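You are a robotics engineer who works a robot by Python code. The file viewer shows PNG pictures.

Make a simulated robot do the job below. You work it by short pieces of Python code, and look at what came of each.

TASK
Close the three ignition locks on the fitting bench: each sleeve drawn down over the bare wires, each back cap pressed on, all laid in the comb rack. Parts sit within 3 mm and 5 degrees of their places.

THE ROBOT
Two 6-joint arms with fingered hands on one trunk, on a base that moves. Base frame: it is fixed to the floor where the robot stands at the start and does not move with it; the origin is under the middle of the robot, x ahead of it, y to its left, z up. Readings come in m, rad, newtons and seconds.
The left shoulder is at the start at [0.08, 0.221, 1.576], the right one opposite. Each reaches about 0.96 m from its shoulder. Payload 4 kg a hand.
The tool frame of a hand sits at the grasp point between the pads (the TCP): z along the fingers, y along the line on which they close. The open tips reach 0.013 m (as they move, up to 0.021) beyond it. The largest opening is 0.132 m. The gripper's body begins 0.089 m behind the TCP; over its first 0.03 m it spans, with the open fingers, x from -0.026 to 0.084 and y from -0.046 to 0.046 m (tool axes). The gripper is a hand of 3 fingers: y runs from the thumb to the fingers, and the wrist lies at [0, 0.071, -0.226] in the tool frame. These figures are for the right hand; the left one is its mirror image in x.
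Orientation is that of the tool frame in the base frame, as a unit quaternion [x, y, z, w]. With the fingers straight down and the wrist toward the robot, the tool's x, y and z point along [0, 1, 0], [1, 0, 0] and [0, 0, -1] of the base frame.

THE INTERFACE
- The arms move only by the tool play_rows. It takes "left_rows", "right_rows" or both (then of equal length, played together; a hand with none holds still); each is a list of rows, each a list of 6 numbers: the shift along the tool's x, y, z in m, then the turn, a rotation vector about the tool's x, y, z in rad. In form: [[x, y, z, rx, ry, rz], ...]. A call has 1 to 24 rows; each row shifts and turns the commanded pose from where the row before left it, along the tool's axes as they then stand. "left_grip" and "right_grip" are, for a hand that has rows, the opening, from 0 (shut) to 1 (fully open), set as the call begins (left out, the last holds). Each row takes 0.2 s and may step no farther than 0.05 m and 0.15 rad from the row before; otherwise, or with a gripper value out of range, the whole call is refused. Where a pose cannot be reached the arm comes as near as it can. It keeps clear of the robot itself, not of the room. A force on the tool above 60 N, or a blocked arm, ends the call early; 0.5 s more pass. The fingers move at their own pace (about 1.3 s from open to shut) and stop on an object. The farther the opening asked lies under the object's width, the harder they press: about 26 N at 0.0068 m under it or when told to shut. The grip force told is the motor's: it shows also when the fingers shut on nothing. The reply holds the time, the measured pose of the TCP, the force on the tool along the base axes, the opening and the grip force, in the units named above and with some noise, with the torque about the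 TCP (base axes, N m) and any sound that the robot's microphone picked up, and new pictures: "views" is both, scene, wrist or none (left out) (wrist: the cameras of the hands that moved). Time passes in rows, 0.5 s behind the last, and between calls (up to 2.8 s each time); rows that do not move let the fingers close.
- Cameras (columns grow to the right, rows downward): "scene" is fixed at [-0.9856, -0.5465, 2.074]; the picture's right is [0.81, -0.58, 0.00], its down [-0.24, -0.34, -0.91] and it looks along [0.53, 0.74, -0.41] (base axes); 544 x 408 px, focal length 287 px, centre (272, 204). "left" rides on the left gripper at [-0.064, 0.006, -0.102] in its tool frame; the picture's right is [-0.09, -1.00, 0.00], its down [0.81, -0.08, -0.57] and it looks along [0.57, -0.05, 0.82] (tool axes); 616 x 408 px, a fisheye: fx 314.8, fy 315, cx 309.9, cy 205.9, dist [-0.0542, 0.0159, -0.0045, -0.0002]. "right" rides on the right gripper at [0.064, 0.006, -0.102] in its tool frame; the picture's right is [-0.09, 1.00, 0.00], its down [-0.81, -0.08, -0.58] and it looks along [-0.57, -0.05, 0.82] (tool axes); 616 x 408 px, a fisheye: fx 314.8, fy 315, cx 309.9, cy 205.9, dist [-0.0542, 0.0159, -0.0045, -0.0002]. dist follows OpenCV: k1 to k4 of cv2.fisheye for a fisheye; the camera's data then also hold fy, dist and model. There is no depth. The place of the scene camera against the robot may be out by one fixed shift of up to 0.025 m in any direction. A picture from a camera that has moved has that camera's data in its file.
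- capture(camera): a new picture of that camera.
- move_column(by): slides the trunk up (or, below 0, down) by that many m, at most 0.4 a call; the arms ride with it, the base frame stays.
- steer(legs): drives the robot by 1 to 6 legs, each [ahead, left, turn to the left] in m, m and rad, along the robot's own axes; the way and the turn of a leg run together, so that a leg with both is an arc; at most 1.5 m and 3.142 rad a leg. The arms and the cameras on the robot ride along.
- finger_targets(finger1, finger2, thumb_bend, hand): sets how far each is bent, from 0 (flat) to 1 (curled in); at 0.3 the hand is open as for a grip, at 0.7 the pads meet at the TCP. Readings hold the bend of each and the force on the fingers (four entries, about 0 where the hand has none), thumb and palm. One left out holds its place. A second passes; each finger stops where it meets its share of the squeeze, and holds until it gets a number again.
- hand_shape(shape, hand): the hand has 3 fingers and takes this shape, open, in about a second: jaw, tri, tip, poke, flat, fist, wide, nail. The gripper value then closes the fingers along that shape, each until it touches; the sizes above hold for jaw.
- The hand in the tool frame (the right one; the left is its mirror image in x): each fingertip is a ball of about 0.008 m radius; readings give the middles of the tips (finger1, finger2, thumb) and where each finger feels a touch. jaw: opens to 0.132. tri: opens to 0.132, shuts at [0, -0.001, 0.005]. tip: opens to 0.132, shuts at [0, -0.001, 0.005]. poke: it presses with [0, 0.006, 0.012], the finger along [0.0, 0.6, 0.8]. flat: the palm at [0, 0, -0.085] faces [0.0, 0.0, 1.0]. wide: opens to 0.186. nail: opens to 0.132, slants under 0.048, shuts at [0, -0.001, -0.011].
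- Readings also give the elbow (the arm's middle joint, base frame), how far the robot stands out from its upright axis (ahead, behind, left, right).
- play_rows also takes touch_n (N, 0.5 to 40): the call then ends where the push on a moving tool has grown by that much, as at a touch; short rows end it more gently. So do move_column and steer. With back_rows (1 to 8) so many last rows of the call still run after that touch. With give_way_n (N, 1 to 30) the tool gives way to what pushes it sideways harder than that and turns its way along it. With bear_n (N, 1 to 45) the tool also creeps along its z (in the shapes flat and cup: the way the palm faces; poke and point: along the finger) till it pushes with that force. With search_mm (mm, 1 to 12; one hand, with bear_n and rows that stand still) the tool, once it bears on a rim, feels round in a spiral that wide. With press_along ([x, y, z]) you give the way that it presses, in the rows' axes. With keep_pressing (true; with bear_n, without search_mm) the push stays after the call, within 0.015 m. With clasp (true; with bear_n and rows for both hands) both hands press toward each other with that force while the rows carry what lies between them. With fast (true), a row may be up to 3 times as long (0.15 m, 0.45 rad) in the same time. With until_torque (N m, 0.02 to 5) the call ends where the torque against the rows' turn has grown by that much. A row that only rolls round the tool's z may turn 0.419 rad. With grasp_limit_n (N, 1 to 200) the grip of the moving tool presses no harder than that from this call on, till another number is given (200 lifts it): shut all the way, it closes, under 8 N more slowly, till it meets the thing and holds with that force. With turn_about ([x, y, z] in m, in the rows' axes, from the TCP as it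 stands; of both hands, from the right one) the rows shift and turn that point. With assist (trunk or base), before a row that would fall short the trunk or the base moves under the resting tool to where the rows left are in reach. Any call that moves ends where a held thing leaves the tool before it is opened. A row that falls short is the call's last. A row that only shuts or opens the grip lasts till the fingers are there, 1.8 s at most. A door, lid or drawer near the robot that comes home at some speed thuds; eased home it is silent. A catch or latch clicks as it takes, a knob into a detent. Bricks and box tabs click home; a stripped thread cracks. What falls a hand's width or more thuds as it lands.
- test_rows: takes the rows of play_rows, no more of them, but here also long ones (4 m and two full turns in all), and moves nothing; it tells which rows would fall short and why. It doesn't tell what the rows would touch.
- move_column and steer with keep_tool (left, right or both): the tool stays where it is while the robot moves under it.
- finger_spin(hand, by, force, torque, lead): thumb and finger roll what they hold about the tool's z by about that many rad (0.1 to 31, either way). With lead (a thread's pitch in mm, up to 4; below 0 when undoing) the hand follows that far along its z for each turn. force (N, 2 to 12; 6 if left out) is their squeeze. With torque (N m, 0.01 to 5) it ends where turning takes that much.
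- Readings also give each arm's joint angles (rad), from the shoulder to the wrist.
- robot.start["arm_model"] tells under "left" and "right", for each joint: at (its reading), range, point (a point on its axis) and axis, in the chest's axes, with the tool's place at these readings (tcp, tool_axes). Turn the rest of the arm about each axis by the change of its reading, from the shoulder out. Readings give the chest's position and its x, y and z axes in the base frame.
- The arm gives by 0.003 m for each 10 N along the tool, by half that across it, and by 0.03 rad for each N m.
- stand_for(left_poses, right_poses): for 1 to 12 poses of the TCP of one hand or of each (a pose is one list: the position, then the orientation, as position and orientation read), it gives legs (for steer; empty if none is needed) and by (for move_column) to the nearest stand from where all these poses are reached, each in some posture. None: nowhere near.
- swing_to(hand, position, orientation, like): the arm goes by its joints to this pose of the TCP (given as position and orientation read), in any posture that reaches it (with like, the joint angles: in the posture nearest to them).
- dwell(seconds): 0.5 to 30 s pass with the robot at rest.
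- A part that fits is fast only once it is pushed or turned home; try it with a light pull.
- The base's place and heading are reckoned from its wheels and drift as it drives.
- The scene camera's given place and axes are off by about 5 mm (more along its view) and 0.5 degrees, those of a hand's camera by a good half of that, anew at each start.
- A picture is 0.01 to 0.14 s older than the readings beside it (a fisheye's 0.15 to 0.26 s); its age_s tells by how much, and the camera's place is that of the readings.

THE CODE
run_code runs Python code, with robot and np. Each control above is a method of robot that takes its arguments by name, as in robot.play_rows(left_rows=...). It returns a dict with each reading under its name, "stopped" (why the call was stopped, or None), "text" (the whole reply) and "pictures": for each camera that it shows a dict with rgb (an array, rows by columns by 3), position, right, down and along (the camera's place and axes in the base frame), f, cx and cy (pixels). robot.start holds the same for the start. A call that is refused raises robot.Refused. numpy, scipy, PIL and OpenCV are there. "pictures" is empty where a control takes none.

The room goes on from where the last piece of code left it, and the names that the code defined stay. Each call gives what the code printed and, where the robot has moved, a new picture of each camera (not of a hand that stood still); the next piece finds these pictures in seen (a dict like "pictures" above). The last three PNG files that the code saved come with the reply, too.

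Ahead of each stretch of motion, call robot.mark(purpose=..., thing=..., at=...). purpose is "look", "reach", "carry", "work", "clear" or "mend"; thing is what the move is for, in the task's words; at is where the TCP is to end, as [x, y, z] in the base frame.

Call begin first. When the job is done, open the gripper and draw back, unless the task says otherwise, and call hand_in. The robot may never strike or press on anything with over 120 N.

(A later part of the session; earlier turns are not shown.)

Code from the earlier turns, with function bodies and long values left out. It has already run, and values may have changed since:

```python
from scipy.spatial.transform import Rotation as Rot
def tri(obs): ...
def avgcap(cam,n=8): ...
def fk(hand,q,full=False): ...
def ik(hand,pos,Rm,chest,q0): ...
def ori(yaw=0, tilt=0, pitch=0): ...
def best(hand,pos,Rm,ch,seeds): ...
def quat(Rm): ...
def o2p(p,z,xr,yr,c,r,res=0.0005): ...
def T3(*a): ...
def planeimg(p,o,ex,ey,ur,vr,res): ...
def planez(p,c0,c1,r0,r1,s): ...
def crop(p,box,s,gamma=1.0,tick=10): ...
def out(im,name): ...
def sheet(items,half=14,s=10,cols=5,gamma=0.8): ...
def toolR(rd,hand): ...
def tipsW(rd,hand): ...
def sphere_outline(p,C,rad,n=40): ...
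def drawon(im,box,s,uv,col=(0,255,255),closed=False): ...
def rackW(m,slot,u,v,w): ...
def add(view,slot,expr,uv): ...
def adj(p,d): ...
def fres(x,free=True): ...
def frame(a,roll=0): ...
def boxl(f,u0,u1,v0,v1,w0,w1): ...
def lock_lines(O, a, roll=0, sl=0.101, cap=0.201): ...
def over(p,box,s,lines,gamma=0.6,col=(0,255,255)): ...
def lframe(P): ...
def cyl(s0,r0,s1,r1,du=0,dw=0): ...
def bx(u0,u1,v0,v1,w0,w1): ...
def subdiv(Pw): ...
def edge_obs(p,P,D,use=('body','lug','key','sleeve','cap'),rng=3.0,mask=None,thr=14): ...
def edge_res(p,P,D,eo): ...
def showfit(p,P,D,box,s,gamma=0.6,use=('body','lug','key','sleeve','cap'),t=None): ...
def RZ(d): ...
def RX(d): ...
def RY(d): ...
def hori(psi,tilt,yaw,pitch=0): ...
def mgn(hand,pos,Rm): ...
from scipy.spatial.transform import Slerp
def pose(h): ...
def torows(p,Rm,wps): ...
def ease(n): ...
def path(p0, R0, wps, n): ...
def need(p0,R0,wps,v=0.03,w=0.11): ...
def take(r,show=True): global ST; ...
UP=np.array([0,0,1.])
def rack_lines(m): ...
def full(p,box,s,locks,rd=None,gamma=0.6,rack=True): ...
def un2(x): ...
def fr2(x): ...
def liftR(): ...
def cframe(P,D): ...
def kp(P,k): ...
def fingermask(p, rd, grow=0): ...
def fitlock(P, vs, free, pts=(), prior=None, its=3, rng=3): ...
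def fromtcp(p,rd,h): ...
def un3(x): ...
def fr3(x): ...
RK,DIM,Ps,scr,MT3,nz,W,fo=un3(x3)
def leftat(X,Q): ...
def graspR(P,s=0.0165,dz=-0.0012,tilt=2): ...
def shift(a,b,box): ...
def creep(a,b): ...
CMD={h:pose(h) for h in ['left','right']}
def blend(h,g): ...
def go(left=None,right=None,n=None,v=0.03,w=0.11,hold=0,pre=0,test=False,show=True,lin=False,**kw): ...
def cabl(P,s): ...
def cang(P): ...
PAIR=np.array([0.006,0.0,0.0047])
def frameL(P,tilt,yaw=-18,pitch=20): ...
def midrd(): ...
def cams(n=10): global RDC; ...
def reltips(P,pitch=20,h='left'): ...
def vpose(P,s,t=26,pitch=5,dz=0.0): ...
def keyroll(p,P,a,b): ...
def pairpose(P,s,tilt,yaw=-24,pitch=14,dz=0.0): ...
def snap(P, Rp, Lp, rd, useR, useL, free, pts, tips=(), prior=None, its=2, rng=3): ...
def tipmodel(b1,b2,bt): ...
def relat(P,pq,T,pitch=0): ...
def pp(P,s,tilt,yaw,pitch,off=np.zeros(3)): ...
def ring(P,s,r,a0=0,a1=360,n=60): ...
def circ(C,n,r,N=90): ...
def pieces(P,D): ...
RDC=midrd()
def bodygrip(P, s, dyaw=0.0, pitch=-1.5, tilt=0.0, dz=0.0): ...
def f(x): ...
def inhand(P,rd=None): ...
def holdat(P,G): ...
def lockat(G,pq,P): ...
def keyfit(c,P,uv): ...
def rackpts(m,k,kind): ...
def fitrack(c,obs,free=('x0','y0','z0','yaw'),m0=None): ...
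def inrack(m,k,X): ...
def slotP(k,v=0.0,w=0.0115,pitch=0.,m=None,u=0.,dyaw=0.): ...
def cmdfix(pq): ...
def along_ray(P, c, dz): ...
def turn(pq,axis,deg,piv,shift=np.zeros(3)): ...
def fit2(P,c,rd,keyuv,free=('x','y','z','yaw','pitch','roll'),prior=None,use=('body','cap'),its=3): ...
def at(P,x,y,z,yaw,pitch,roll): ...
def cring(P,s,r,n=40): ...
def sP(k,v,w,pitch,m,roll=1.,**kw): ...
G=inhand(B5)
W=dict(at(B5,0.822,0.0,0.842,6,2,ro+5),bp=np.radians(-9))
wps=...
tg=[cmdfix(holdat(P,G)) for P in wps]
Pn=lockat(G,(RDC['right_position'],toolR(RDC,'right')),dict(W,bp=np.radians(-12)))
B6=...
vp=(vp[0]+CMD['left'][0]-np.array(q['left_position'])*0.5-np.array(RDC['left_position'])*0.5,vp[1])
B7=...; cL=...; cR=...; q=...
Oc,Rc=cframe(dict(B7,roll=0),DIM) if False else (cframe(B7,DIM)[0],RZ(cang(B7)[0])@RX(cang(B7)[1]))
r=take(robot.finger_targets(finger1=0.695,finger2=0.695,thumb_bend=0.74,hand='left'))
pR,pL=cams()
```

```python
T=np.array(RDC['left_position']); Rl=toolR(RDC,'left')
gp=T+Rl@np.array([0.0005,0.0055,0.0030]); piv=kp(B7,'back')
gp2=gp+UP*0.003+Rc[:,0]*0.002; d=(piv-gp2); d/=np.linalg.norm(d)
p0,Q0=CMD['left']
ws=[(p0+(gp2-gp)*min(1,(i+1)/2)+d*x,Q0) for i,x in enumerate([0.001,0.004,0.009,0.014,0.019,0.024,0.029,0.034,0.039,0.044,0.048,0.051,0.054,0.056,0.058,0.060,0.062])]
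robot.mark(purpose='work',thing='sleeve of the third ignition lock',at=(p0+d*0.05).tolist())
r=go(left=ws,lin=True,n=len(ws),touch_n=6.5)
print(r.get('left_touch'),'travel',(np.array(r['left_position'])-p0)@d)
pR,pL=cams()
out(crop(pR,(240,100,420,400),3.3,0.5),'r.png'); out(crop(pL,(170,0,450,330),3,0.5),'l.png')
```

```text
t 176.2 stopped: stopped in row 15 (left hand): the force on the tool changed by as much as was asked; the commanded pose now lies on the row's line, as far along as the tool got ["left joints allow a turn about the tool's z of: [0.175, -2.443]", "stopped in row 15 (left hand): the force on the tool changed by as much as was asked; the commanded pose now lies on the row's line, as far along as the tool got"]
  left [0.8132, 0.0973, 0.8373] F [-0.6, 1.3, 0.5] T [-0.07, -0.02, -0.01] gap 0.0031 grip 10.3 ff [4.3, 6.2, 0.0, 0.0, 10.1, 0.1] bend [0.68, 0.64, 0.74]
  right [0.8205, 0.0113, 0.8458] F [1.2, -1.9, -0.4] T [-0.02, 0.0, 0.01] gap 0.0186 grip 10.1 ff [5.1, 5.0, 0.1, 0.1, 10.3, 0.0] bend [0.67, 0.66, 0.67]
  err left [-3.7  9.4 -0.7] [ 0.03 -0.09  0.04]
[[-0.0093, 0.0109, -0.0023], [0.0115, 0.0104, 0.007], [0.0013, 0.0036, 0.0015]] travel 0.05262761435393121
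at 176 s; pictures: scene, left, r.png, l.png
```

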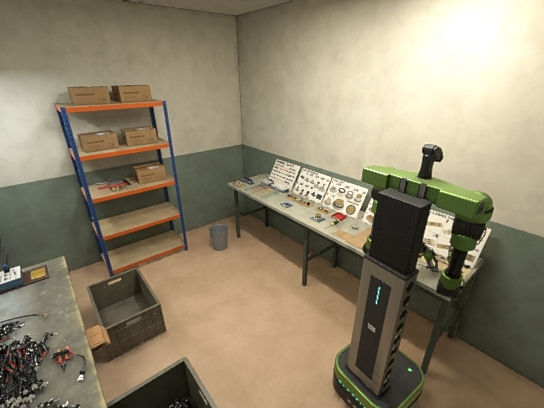

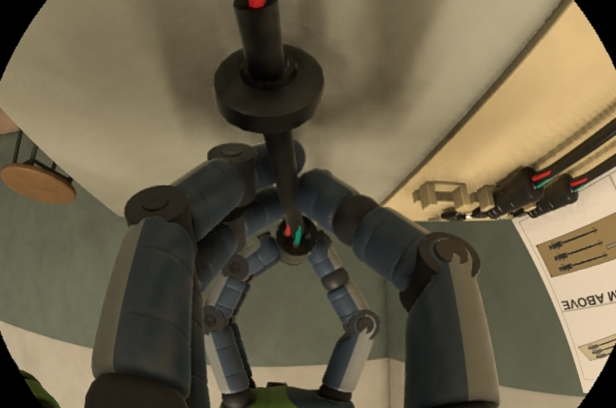

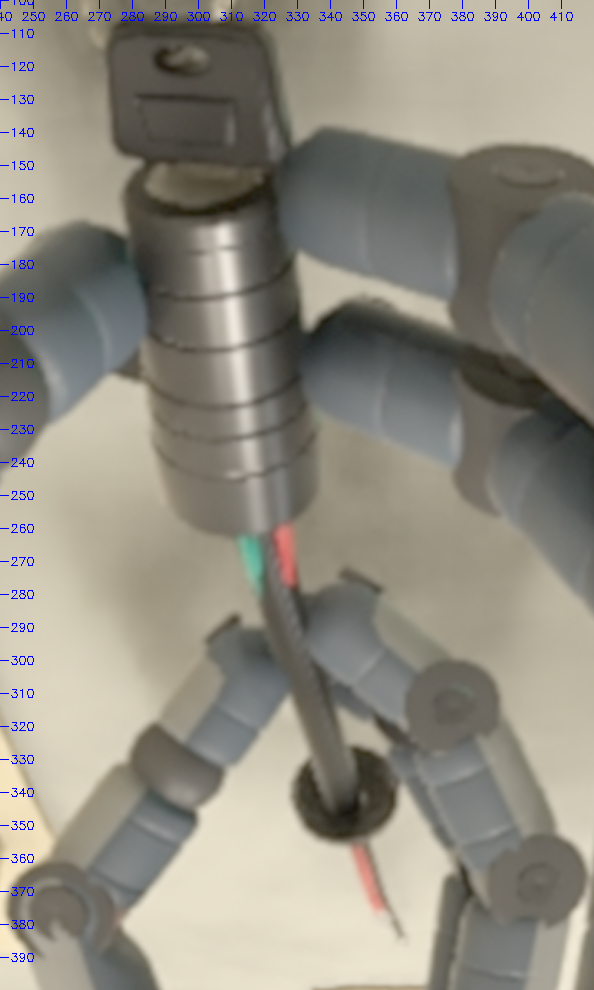

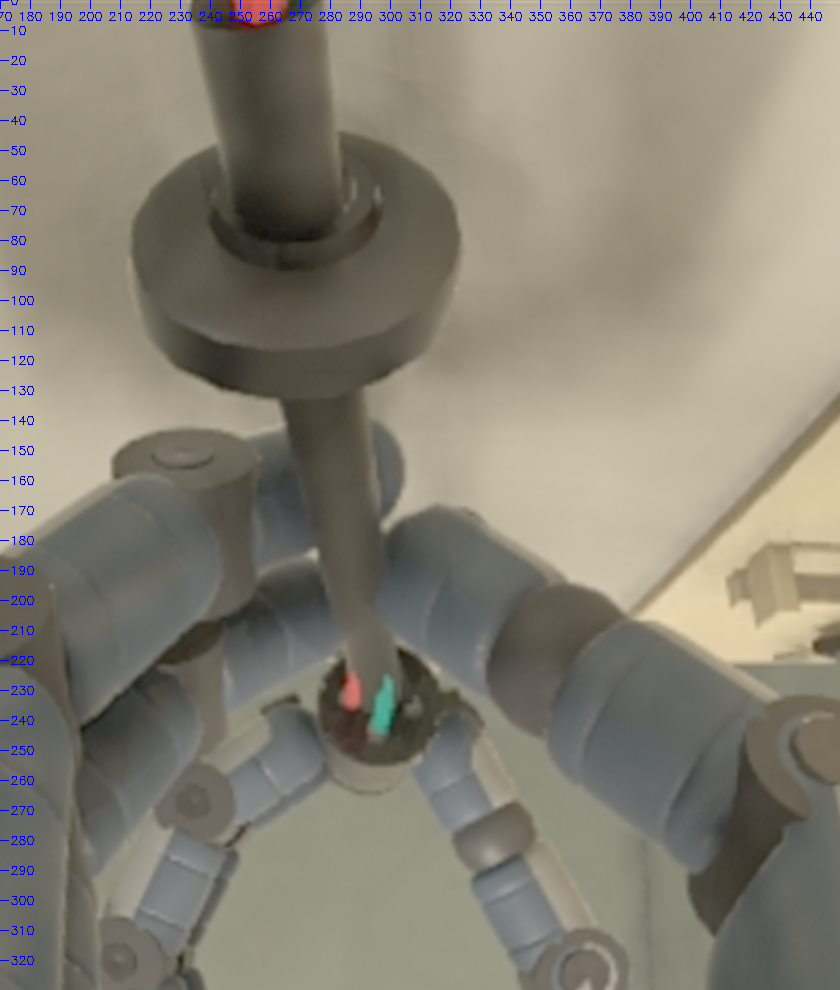

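```python
CMD['right']=pose('right'); p0,Q0=CMD['left']
Bg=dict(B7,x=B7['x']+0.0005,y=B7['y']-0.002,roll=0.,by=np.radians(2),bp=np.radians(-9)-B7['pitch'],sl=0.052,cap=0.154)
pq=pairpose(Bg,0.173,-3,-18,14); pq=(pq[0]+UP*0.001,pq[1])
mid=((p0+pq[0])/2+UP*0.028,Slerp([0,1],Rot.from_matrix([Q0,pq[1]]))(0.45).as_matrix())
print(mgn('left',*mid),mgn('left',*pq),(pq[0]+tipmodel(.59,.59,.59)@pq[1].T)[:,2])
robot.mark(purpose='reach',thing='back cap of the third ignition lock',at=pq[0].tolist())
r=go(left=[(p0+UP*0.013-d*0.005,Q0),mid,(pq[0]+UP*0.014,pq[1]),pq],n=13,pre=1,left_grip=0.27)
pR,pL=cams()
out(full(pL,(150,0,470,330),3,[Bg],RDC,gamma=0.5,rack=False),'l.png'); out(full(pR,(240,100,420,400),3.3,[Bg],RDC,gamma=0.5,rack=False),'r.png')
```

```text
0.32476769417965956 0.24293883762986868 [0.8154 0.8151 0.8296]
t 180.5 stopped: None ["left joints allow a turn about the tool's z of: [0.0, -2.094]"]
  left [0.8005, 0.1753, 0.829] F [-0.4, -0.5, 0.5] T [0.02, 0.0, -0.02] gap 0.036 grip 0.0 ff [0.1, 0.0, 0.0, 0.1, 0.0, 0.0] bend [0.59, 0.59, 0.59]
  right [0.8205, 0.0117, 0.8459] F [0.5, -0.2, -0.9] T [-0.01, -0.01, 0.01] gap 0.0186 grip 10.5 ff [5.3, 5.1, 0.1, 0.0, 10.1, 0.1] bend [0.67, 0.66, 0.67]
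  err left [1.2 1.3 2.1] [-0.04 -0.07 -0.3 ]
at 180 s; pictures: scene, left, l.png, r.png
```

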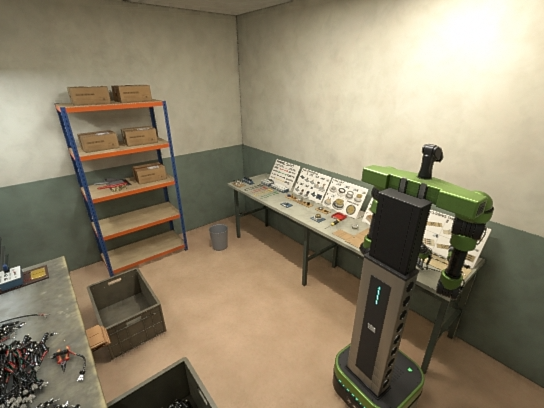

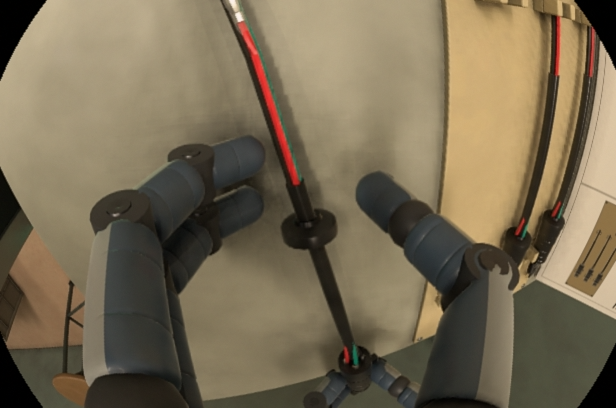

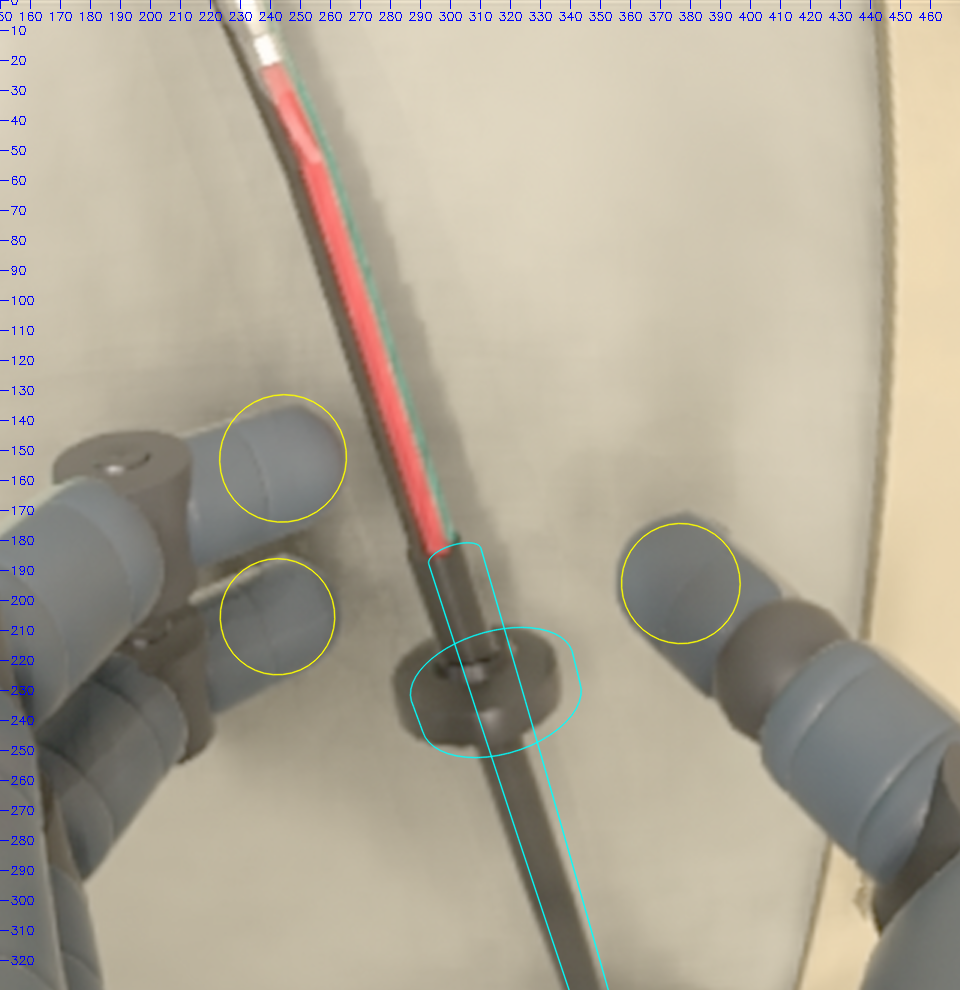

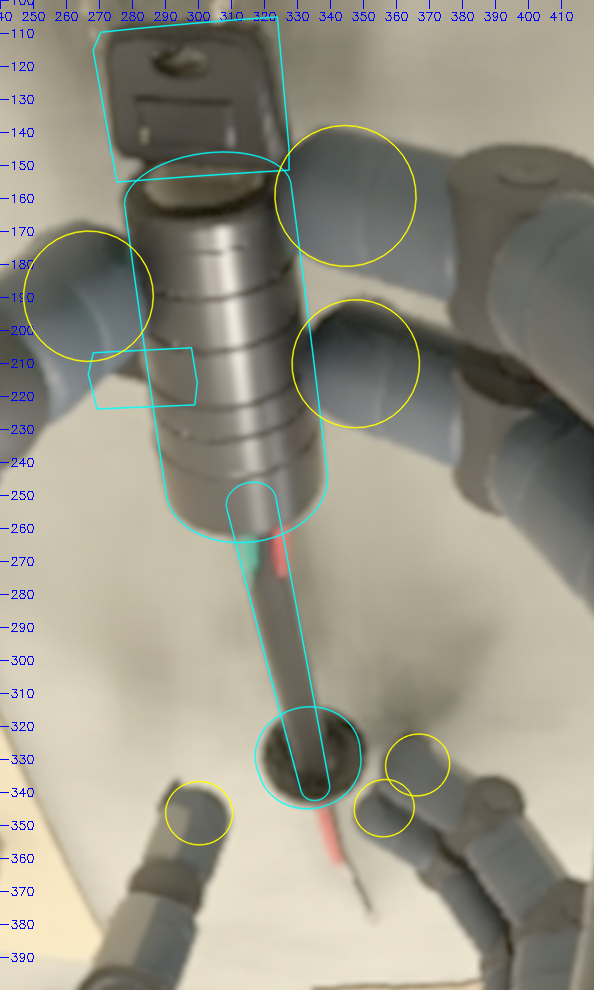

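```python
B8,q,cR,cL=snap(dict(Bg,by=np.radians(3.3)),pR,pL,RDC,('body','sleeve','cap'),('sleeve','cap','body'),['x','y','z','yaw','pitch','by','bp','sl','cap'],[('R','front',302,157),('L','sb',294.5,181)],prior=dict(x=0.001,y=0.001,z=0.001,pitch=0.02,yaw=0.02),its=3,rng=3)
dl=np.array(q['left_position'])-CMD['left'][0]; print(cang(B8),dl,(tipsW(q,'left')-cframe(B8,DIM)[0])@cframe(B8,DIM)[1]*1000)
dl=dl*0.5
Bh=dict(B8,by=B8['by']*0.6)
ws=[pp(B8,0.162,-5,-18.5,15,dl),pp(B8,0.14,-9,-20,17,dl),pp(Bh,0.10,-16,-23,19,dl),pp(Bh,0.064,-18,-24,20,dl)]
print([round(mgn('left',*w),3) for w in ws])
robot.mark(purpose='work',thing='back cap of the third ignition lock',at=ws[-1][0].tolist())
take(robot.finger_targets(finger1=0.60,finger2=0.687,thumb_bend=0.686,hand='left'))
r=go(left=ws,n=14)
pR,pL=cams()
print(reltips(B8,20)*1000)
out(full(pL,(230,120,420,330),4.5,[B8],RDC,gamma=0.5,rack=False),'l.png')
out(full(pR,(230,100,420,340),4,[B8],RDC,gamma=0.5,rack=False),'r.png')
```

```text
{'x': 0.8239, 'y': -0.0019, 'z': 0.842, 'yaw': 6.5, 'pitch': -2.3, 'roll': 0.0, 'sl': 0.0547, 'cap': 0.1556, 'cu': 0.0, 'cw': 0.0, 'by': 2.9, 'bp': -6.7} rms 0.42 dl [0.0008 0.0008 0.0007 0.     0.0001 0.0009]
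(np.float64(9.454642009289207), np.float64(-8.995015749025425)) [0.0013 0.0014 0.0015] [[-14.264  200.1577   1.8819]
 [-23.2741 178.1395  -2.1428]
 [ 29.412  169.1878  11.1896]]
[np.float64(0.298), np.float64(0.31), np.float64(0.207), np.float64(0.313)]
t 181.7 stopped: None []
  left [0.8004, 0.1755, 0.8288] F [-0.3, 1.0, 0.0] T [-0.02, 0.01, 0.02] gap 0.0242 grip 0.0 ff [0.0, 0.0, 0.0, 0.0, 0.0, 0.0] bend [0.6, 0.67, 0.68]
  right [0.8205, 0.0117, 0.8459] F [0.4, 0.8, 0.5] T [-0.02, 0.0, 0.02] gap 0.0186 grip 10.4 ff [5.2, 5.0, 0.0, 0.0, 10.0, 0.1] bend [0.67, 0.66, 0.67]
t 185.3 stopped: None ["left joints allow a turn about the tool's z of: [0.0, -1.222]"]
  left [0.8175, 0.067, 0.8395] F [0.0, -0.3, -0.3] T [0.03, -0.02, 0.0] gap 0.0242 grip 0.1 ff [0.0, 0.1, 0.0, 0.0, 0.0, 0.0] bend [0.6, 0.68, 0.68]
  right [0.8205, 0.0116, 0.8459] F [-0.1, 0.5, -0.9] T [-0.02, -0.04, -0.03] gap 0.0186 grip 10.0 ff [5.2, 5.1, 0.1, 0.0, 9.9, 0.0] bend [0.67, 0.66, 0.67]
  err left [ 1.6 -0.5 -0.6] [0.05 0.03 0.1 ]
[[-13.2594  89.7079  -6.3217]
 [-13.7218  64.0858  -1.7626]
 [ 14.6352  61.8625  -1.3181]]
at 185 s; pictures: scene, left, l.png, r.png
```

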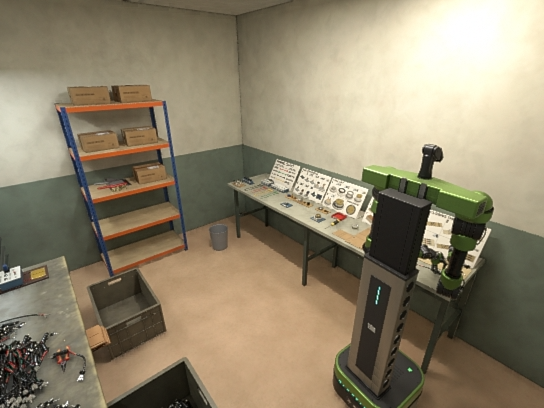

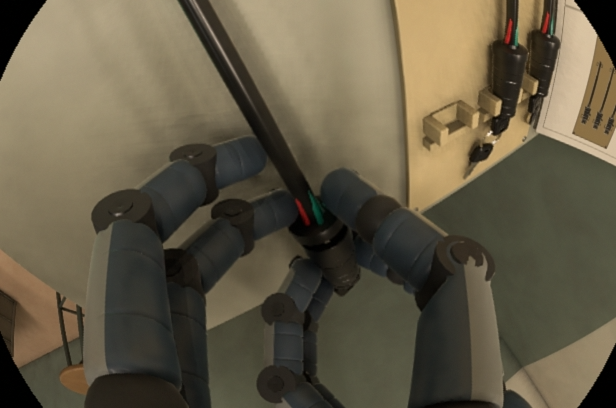

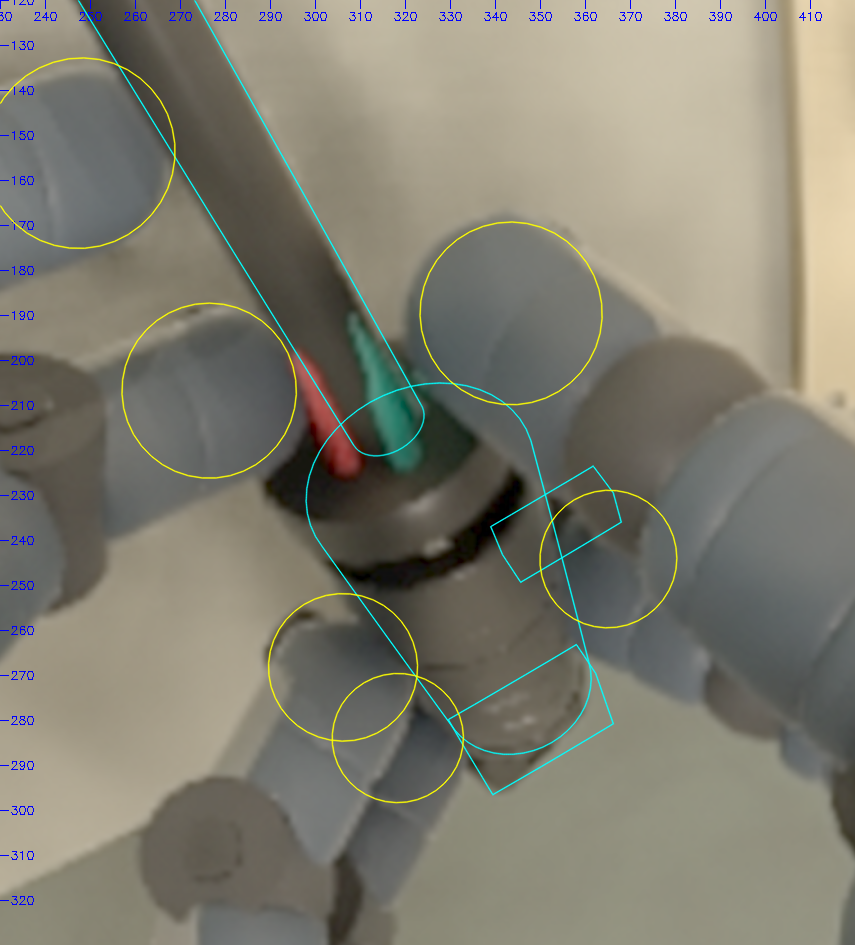

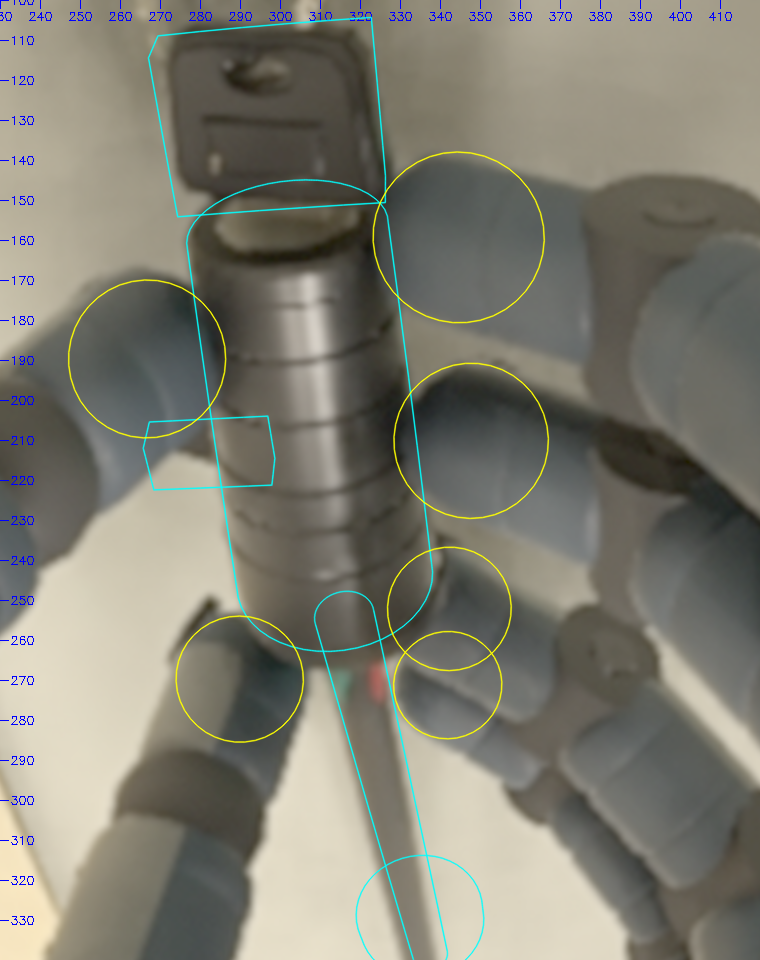

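```python
ax=RZ(7.3)@RX(-3.5)@np.array([0,1,0.])
p0,Q0=CMD['left']
xs=[(2,0.2),(4,0.4),(6,0.5),(7.5,0.6),(8.7,0.7),(9.2,1.5),(9.7,2.3),(10.3,3.1),(11.1,3.8),(12.2,4.2),(13.5,4.3),(14.8,4.3),(16,4.3),(17.2,4.3),(18.2,4.3)]
robot.mark(purpose='work',thing='back cap of the third ignition lock',at=(p0-ax*0.012+UP*0.004).tolist())
r=go(left=[(p0-ax*x/1000+UP*z/1000,Q0) for x,z in xs],lin=True,n=len(xs),touch_n=12)
print(r.get('left_touch'),r['left_fingertips'])
pR,pL=cams()
out(crop(pL,(250,150,390,300),6.5,0.45),'l.png')
out(crop(pR,(240,100,380,300),5,0.5),'r.png')
```

```text
t 188.9 stopped: None ["left joints allow a turn about the tool's z of: [0.0, -1.047]"]
  left [0.8183, 0.0514, 0.8438] F [-1.3, 6.7, -0.2] T [0.08, 0.01, -0.08] gap 0.0237 grip 5.5 ff [0.8, 7.6, 0.0, 0.0, 2.1, 0.0] bend [0.59, 0.64, 0.69]
  right [0.8211, 0.0094, 0.8473] F [1.7, -7.7, 1.4] T [-0.06, 0.04, 0.05] gap 0.0171 grip 10.2 ff [5.1, 5.9, 0.0, 0.0, 10.3, 0.1] bend [0.69, 0.66, 0.67]
  err left [-0.2  2.  -1.6] [0.58 0.12 0.04]
[[-0.0134, 0.0193, 0.0043], [0.0152, 0.0128, 0.0073], [0.0068, -0.0068, 0.0057]] [[-0.0117, 0.0241, 0.006], [0.0117, 0.0174, 0.0066], [-0.0002, -0.0119, 0.0055]]
at 189 s; pictures: scene, left, l.png, r.png
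```

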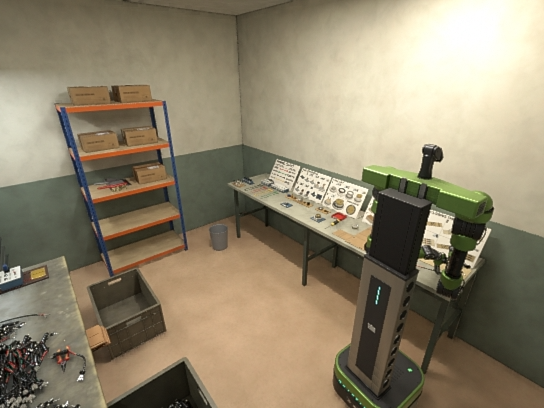

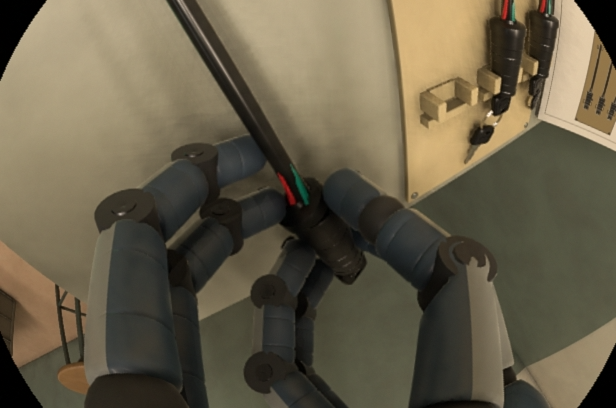

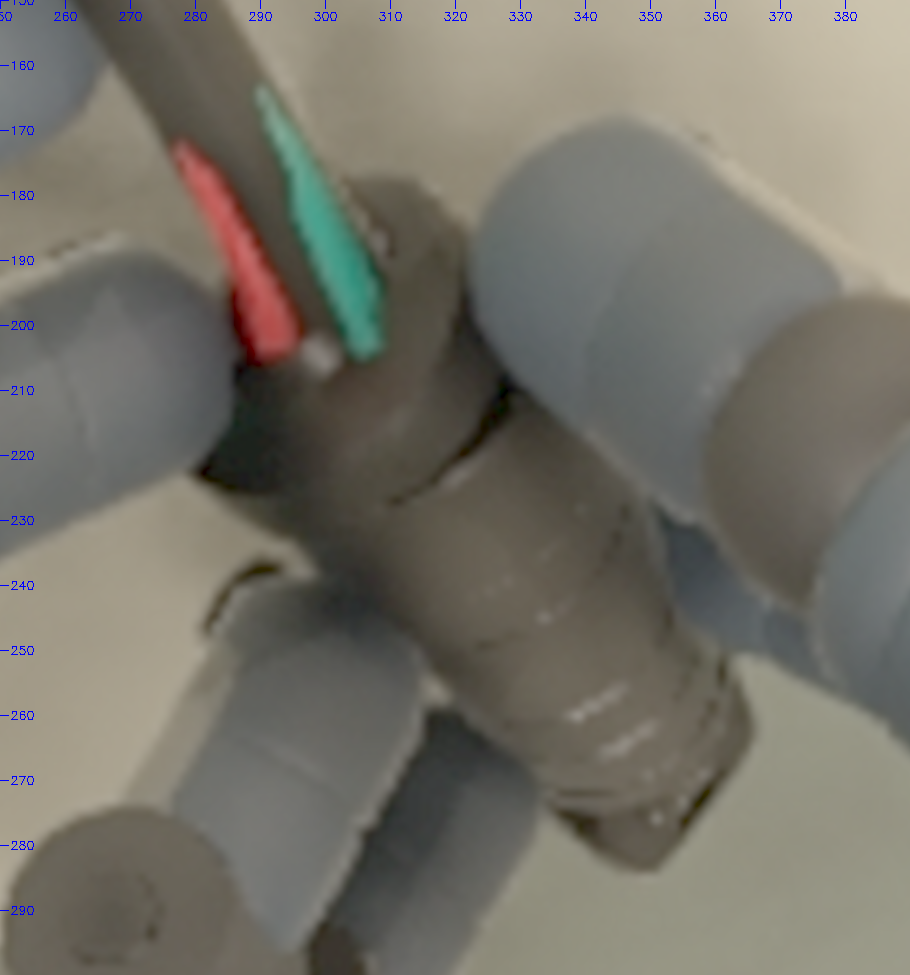

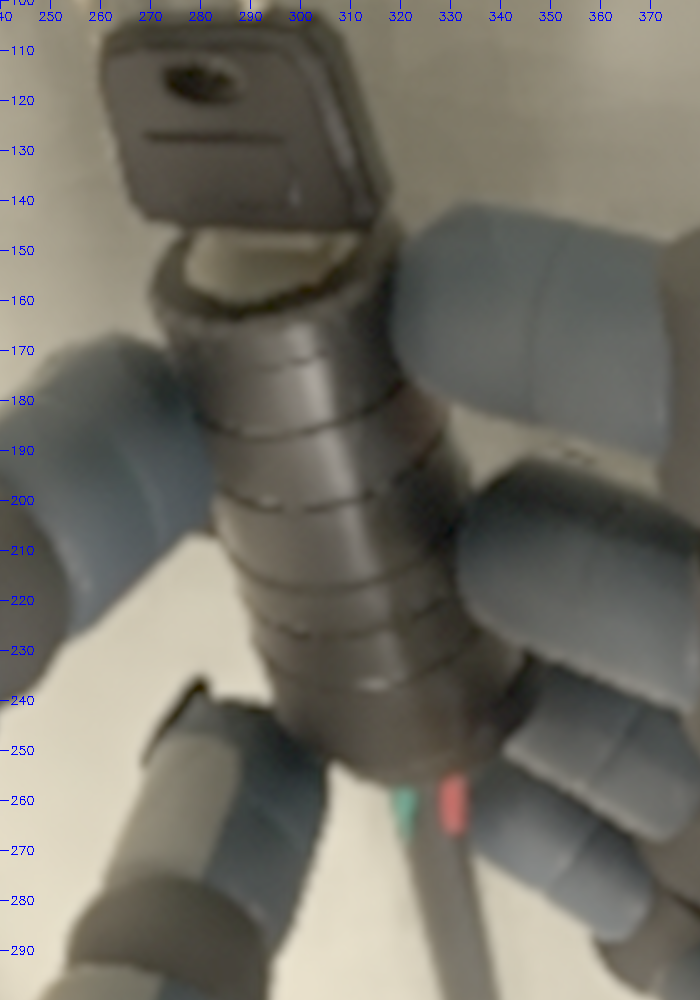

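```python
p0,Q0=CMD['left']
robot.mark(purpose='mend',thing='back cap of the third ignition lock',at=(p0+ax*0.006).tolist())
r=go(left=[(p0+ax*0.0065,Q0)],n=3)
print(r.get('left_touch'),r['left_fingertips'],r.get('right_touch'),r['right_fingertips'])
pR,pL=cams(20)
out(crop(pL,(250,150,390,300),6.5,0.42),'l.png')
out(crop(pR,(240,100,380,300),5,0.45),'r.png')
```

```text
t 190.4 stopped: stopped in row 3 (left hand): the held thing left the tool; the commanded pose is now the measured one ["left joints allow a turn about the tool's z of: [0.175, -1.047]", 'stopped in row 3 (left hand): the held thing left the tool; the commanded pose is now the measured one']
  left [0.8161, 0.056, 0.845] F [-0.6, 2.3, -1.1] T [0.03, 0.0, -0.04] gap 0.0251 grip 1.5 ff [0.1, 2.6, 0.0, 0.0, 0.8, 0.1] bend [0.6, 0.66, 0.68]
  right [0.821, 0.0119, 0.849] F [-0.1, -2.2, -0.3] T [-0.01, -0.03, 0.06] gap 0.0171 grip 10.8 ff [4.8, 5.8, 0.1, 0.0, 10.2, 0.1] bend [0.69, 0.66, 0.67]
  err left [-1.6  0.2  0. ] [ 0.1  -0.04  0.2 ]
[None, [0.016, 0.0106, 0.0073], [0.0045, -0.0071, 0.0055]] [[-0.0117, 0.0241, 0.006], [0.0121, 0.0145, 0.0052], [0.0001, -0.0132, 0.0048]] [[0.0103, 0.0072, 0.0041], [-0.0111, 0.0094, 0.0051], [0.0014, -0.0116, 0.007]] [[0.0114, 0.0126, 0.0039], [-0.0115, 0.0147, 0.0032], [-0.0005, -0.0176, 0.0059]]
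at 191 s; pictures: scene, left, l.png, r.png
```

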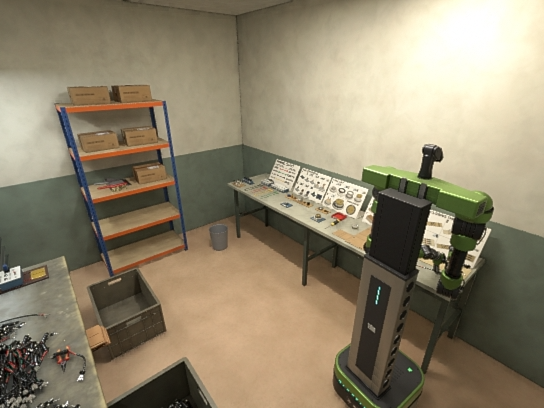

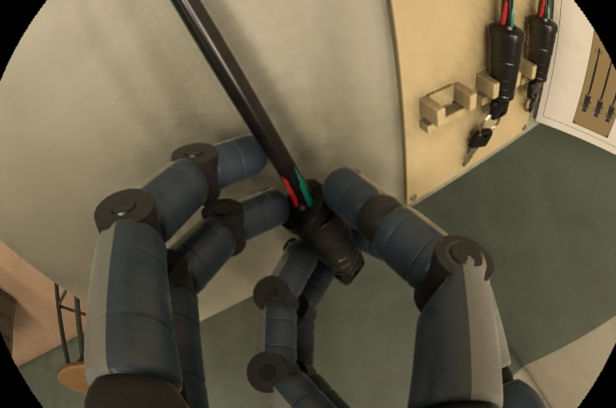

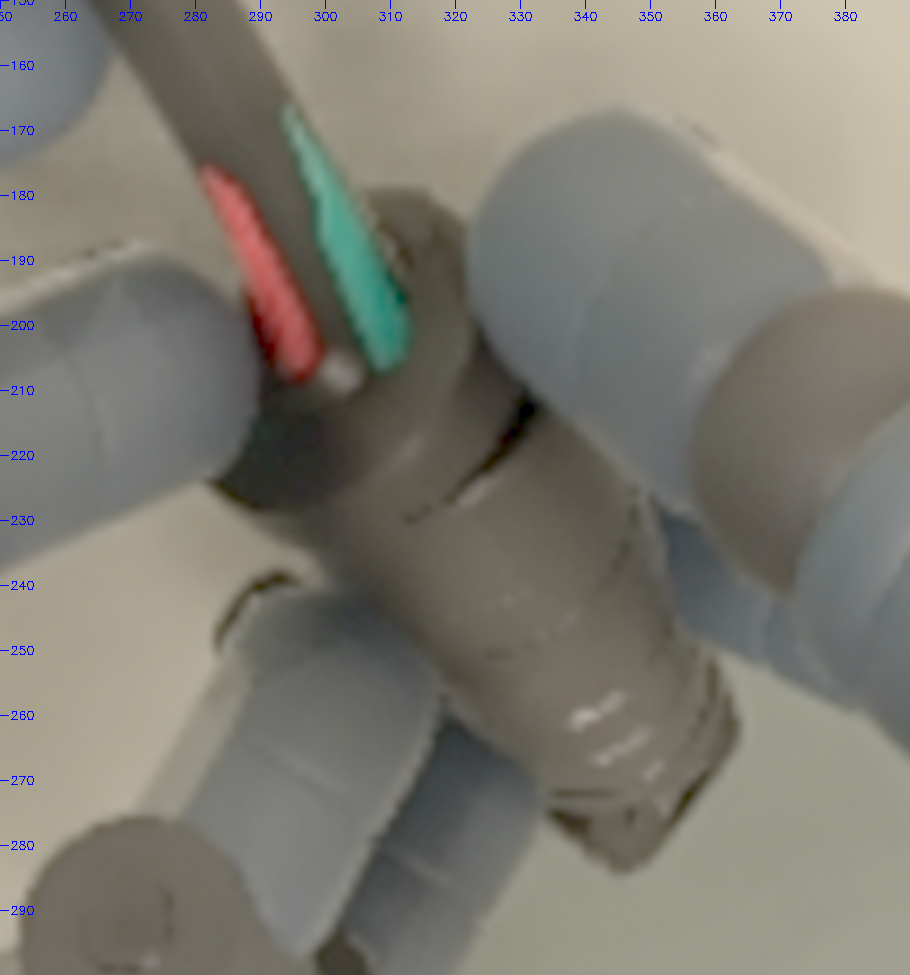

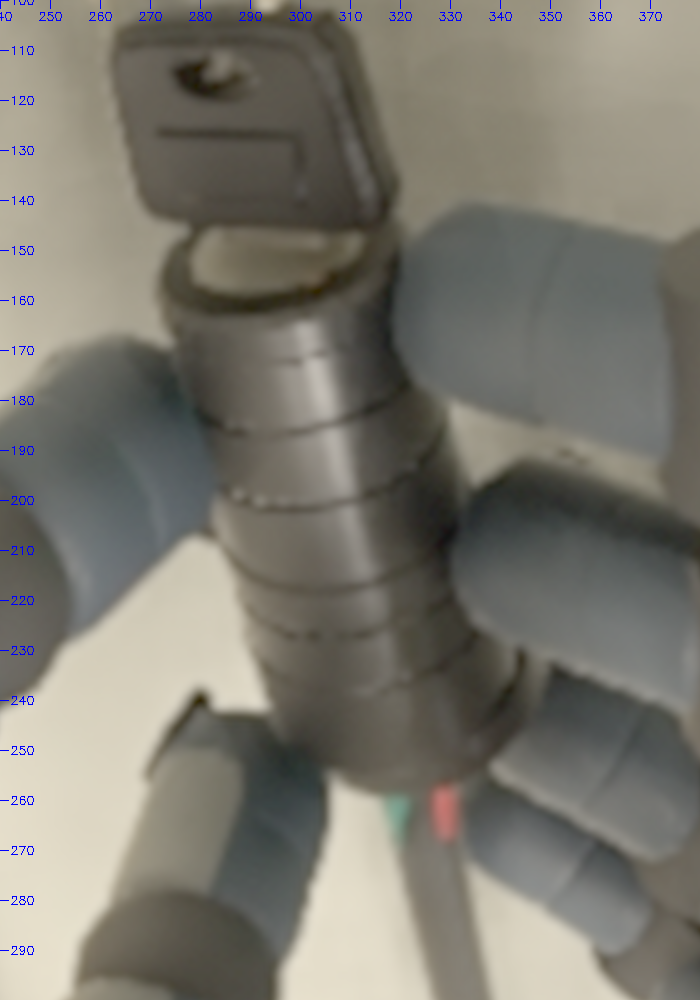

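```python
CMD['right']=pose('right'); RDC=midrd(); pR=fromtcp(pR,RDC,'right'); pL=fromtcp(pL,RDC,'left')
P=dict(B8,x=0.8255,y=-0.004,z=0.8455,roll=np.radians(-22),yaw=np.radians(9),pitch=np.radians(-5),cap=0.0448)
B9=fit2(P,pR,RDC,[(271,126.3),(299.5,127.3),(275.5,139.8),(299.7,141)],prior=dict(roll=0.3,z=0.0015,pitch=0.08),use=('body',))
O,Rm=lframe(dict(B9,roll=0)); print('right',(tipsW(RDC,'right')-O)@Rm*1000,'left',(tipsW(RDC,'left')-O)@Rm*1000)
X,e=tri([(pR,297,163),(pL,353,274)]); print((X-O)@Rm*1000,e)
X,e=tri([(pR,320,256),(pL,319,227)]); print((X-O)@Rm*1000,e)
out(full(pR,(240,100,380,300),5,[B9],RDC,gamma=0.45,rack=False),'r.png'); out(full(pL,(250,150,390,300),6.5,[B9],RDC,gamma=0.42,rack=False),'l.png')
```

```text
{'x': 0.8266, 'y': -0.0038, 'z': 0.8459, 'yaw': 11.2, 'pitch': -5.9, 'roll': -21.3} rms 0.54
right [[-15.7059   6.5745  -1.3136]
 [-15.862   29.2476   2.5873]
 [ 15.4738  15.7367  -0.0774]] left [[ -9.9301  80.3601  -9.8216]
 [-14.8944  55.7306  -4.5315]
 [ 13.2604  53.114    6.0473]]
[-1.4856 -1.2575  8.7808] [array([ 0.3, -0. ]), array([ 0.2, -0.1])]
[-2.0386 47.4108 11.2659] [array([ 1.6, -0.2]), array([ 1.7, -0.8])]
at 191 s; pictures: r.png, l.png
```

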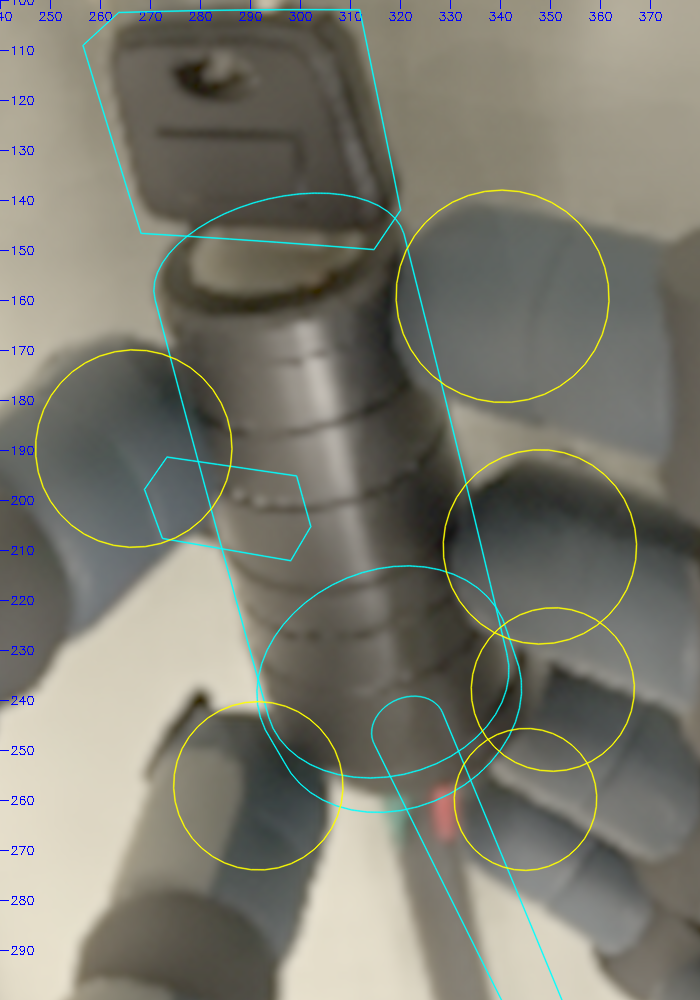

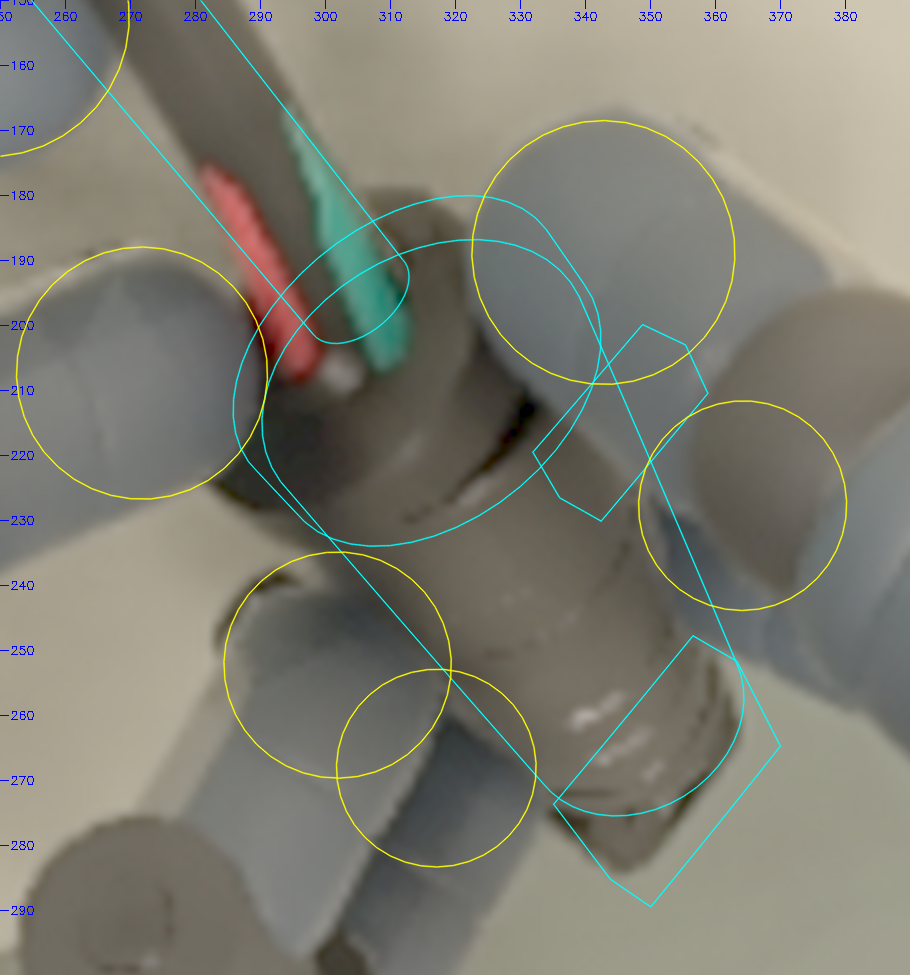

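```python
ax=RZ(9.5)@RX(-5.5)@np.array([0,1,0.])
p0,Q0=CMD['left']; pc=p0+Q0@PAIR
tg=turn((p0,Q0),UP,2.0,pc,ax*0.0075-UP*0.001)
r=go(left=[tg],n=3)
print(r.get('left_touch'),r['left_fingertips'])
pR,pL=cams(10)
out(crop(pL,(250,150,390,300),6.5,0.42),'l.png')
out(crop(pR,(240,100,380,300),5,0.45),'r.png')
```

```text
t 191.8 stopped: stopped in row 3 (left hand): the held thing left the tool; the commanded pose is now the measured one ["left joints allow a turn about the tool's z of: [0.0, -1.222]", 'stopped in row 3 (left hand): the held thing left the tool; the commanded pose is now the measured one']
  left [0.8158, 0.0615, 0.8441] F [-1.6, -0.4, -1.1] T [0.02, 0.02, 0.02] gap 0.0228 grip 0.2 ff [0.1, 0.7, 0.0, 0.1, 0.0, 0.1] bend [0.61, 0.7, 0.68]
  right [0.8212, 0.0124, 0.8489] F [0.7, -0.2, -0.4] T [-0.01, -0.02, -0.05] gap 0.0174 grip 10.0 ff [5.1, 4.7, 0.0, 0.1, 10.2, 0.0] bend [0.69, 0.66, 0.67]
  err left [ 1.2 -1.9  0.8] [ 0.06  0.11 -0.66]
[None, [0.0063, 0.0054, 0.0062], None] [[-0.0121, 0.0243, 0.0047], [0.0119, 0.0101, 0.0043], [-0.0001, -0.0123, 0.004]]
at 192 s; pictures: scene, left, l.png, r.png
```

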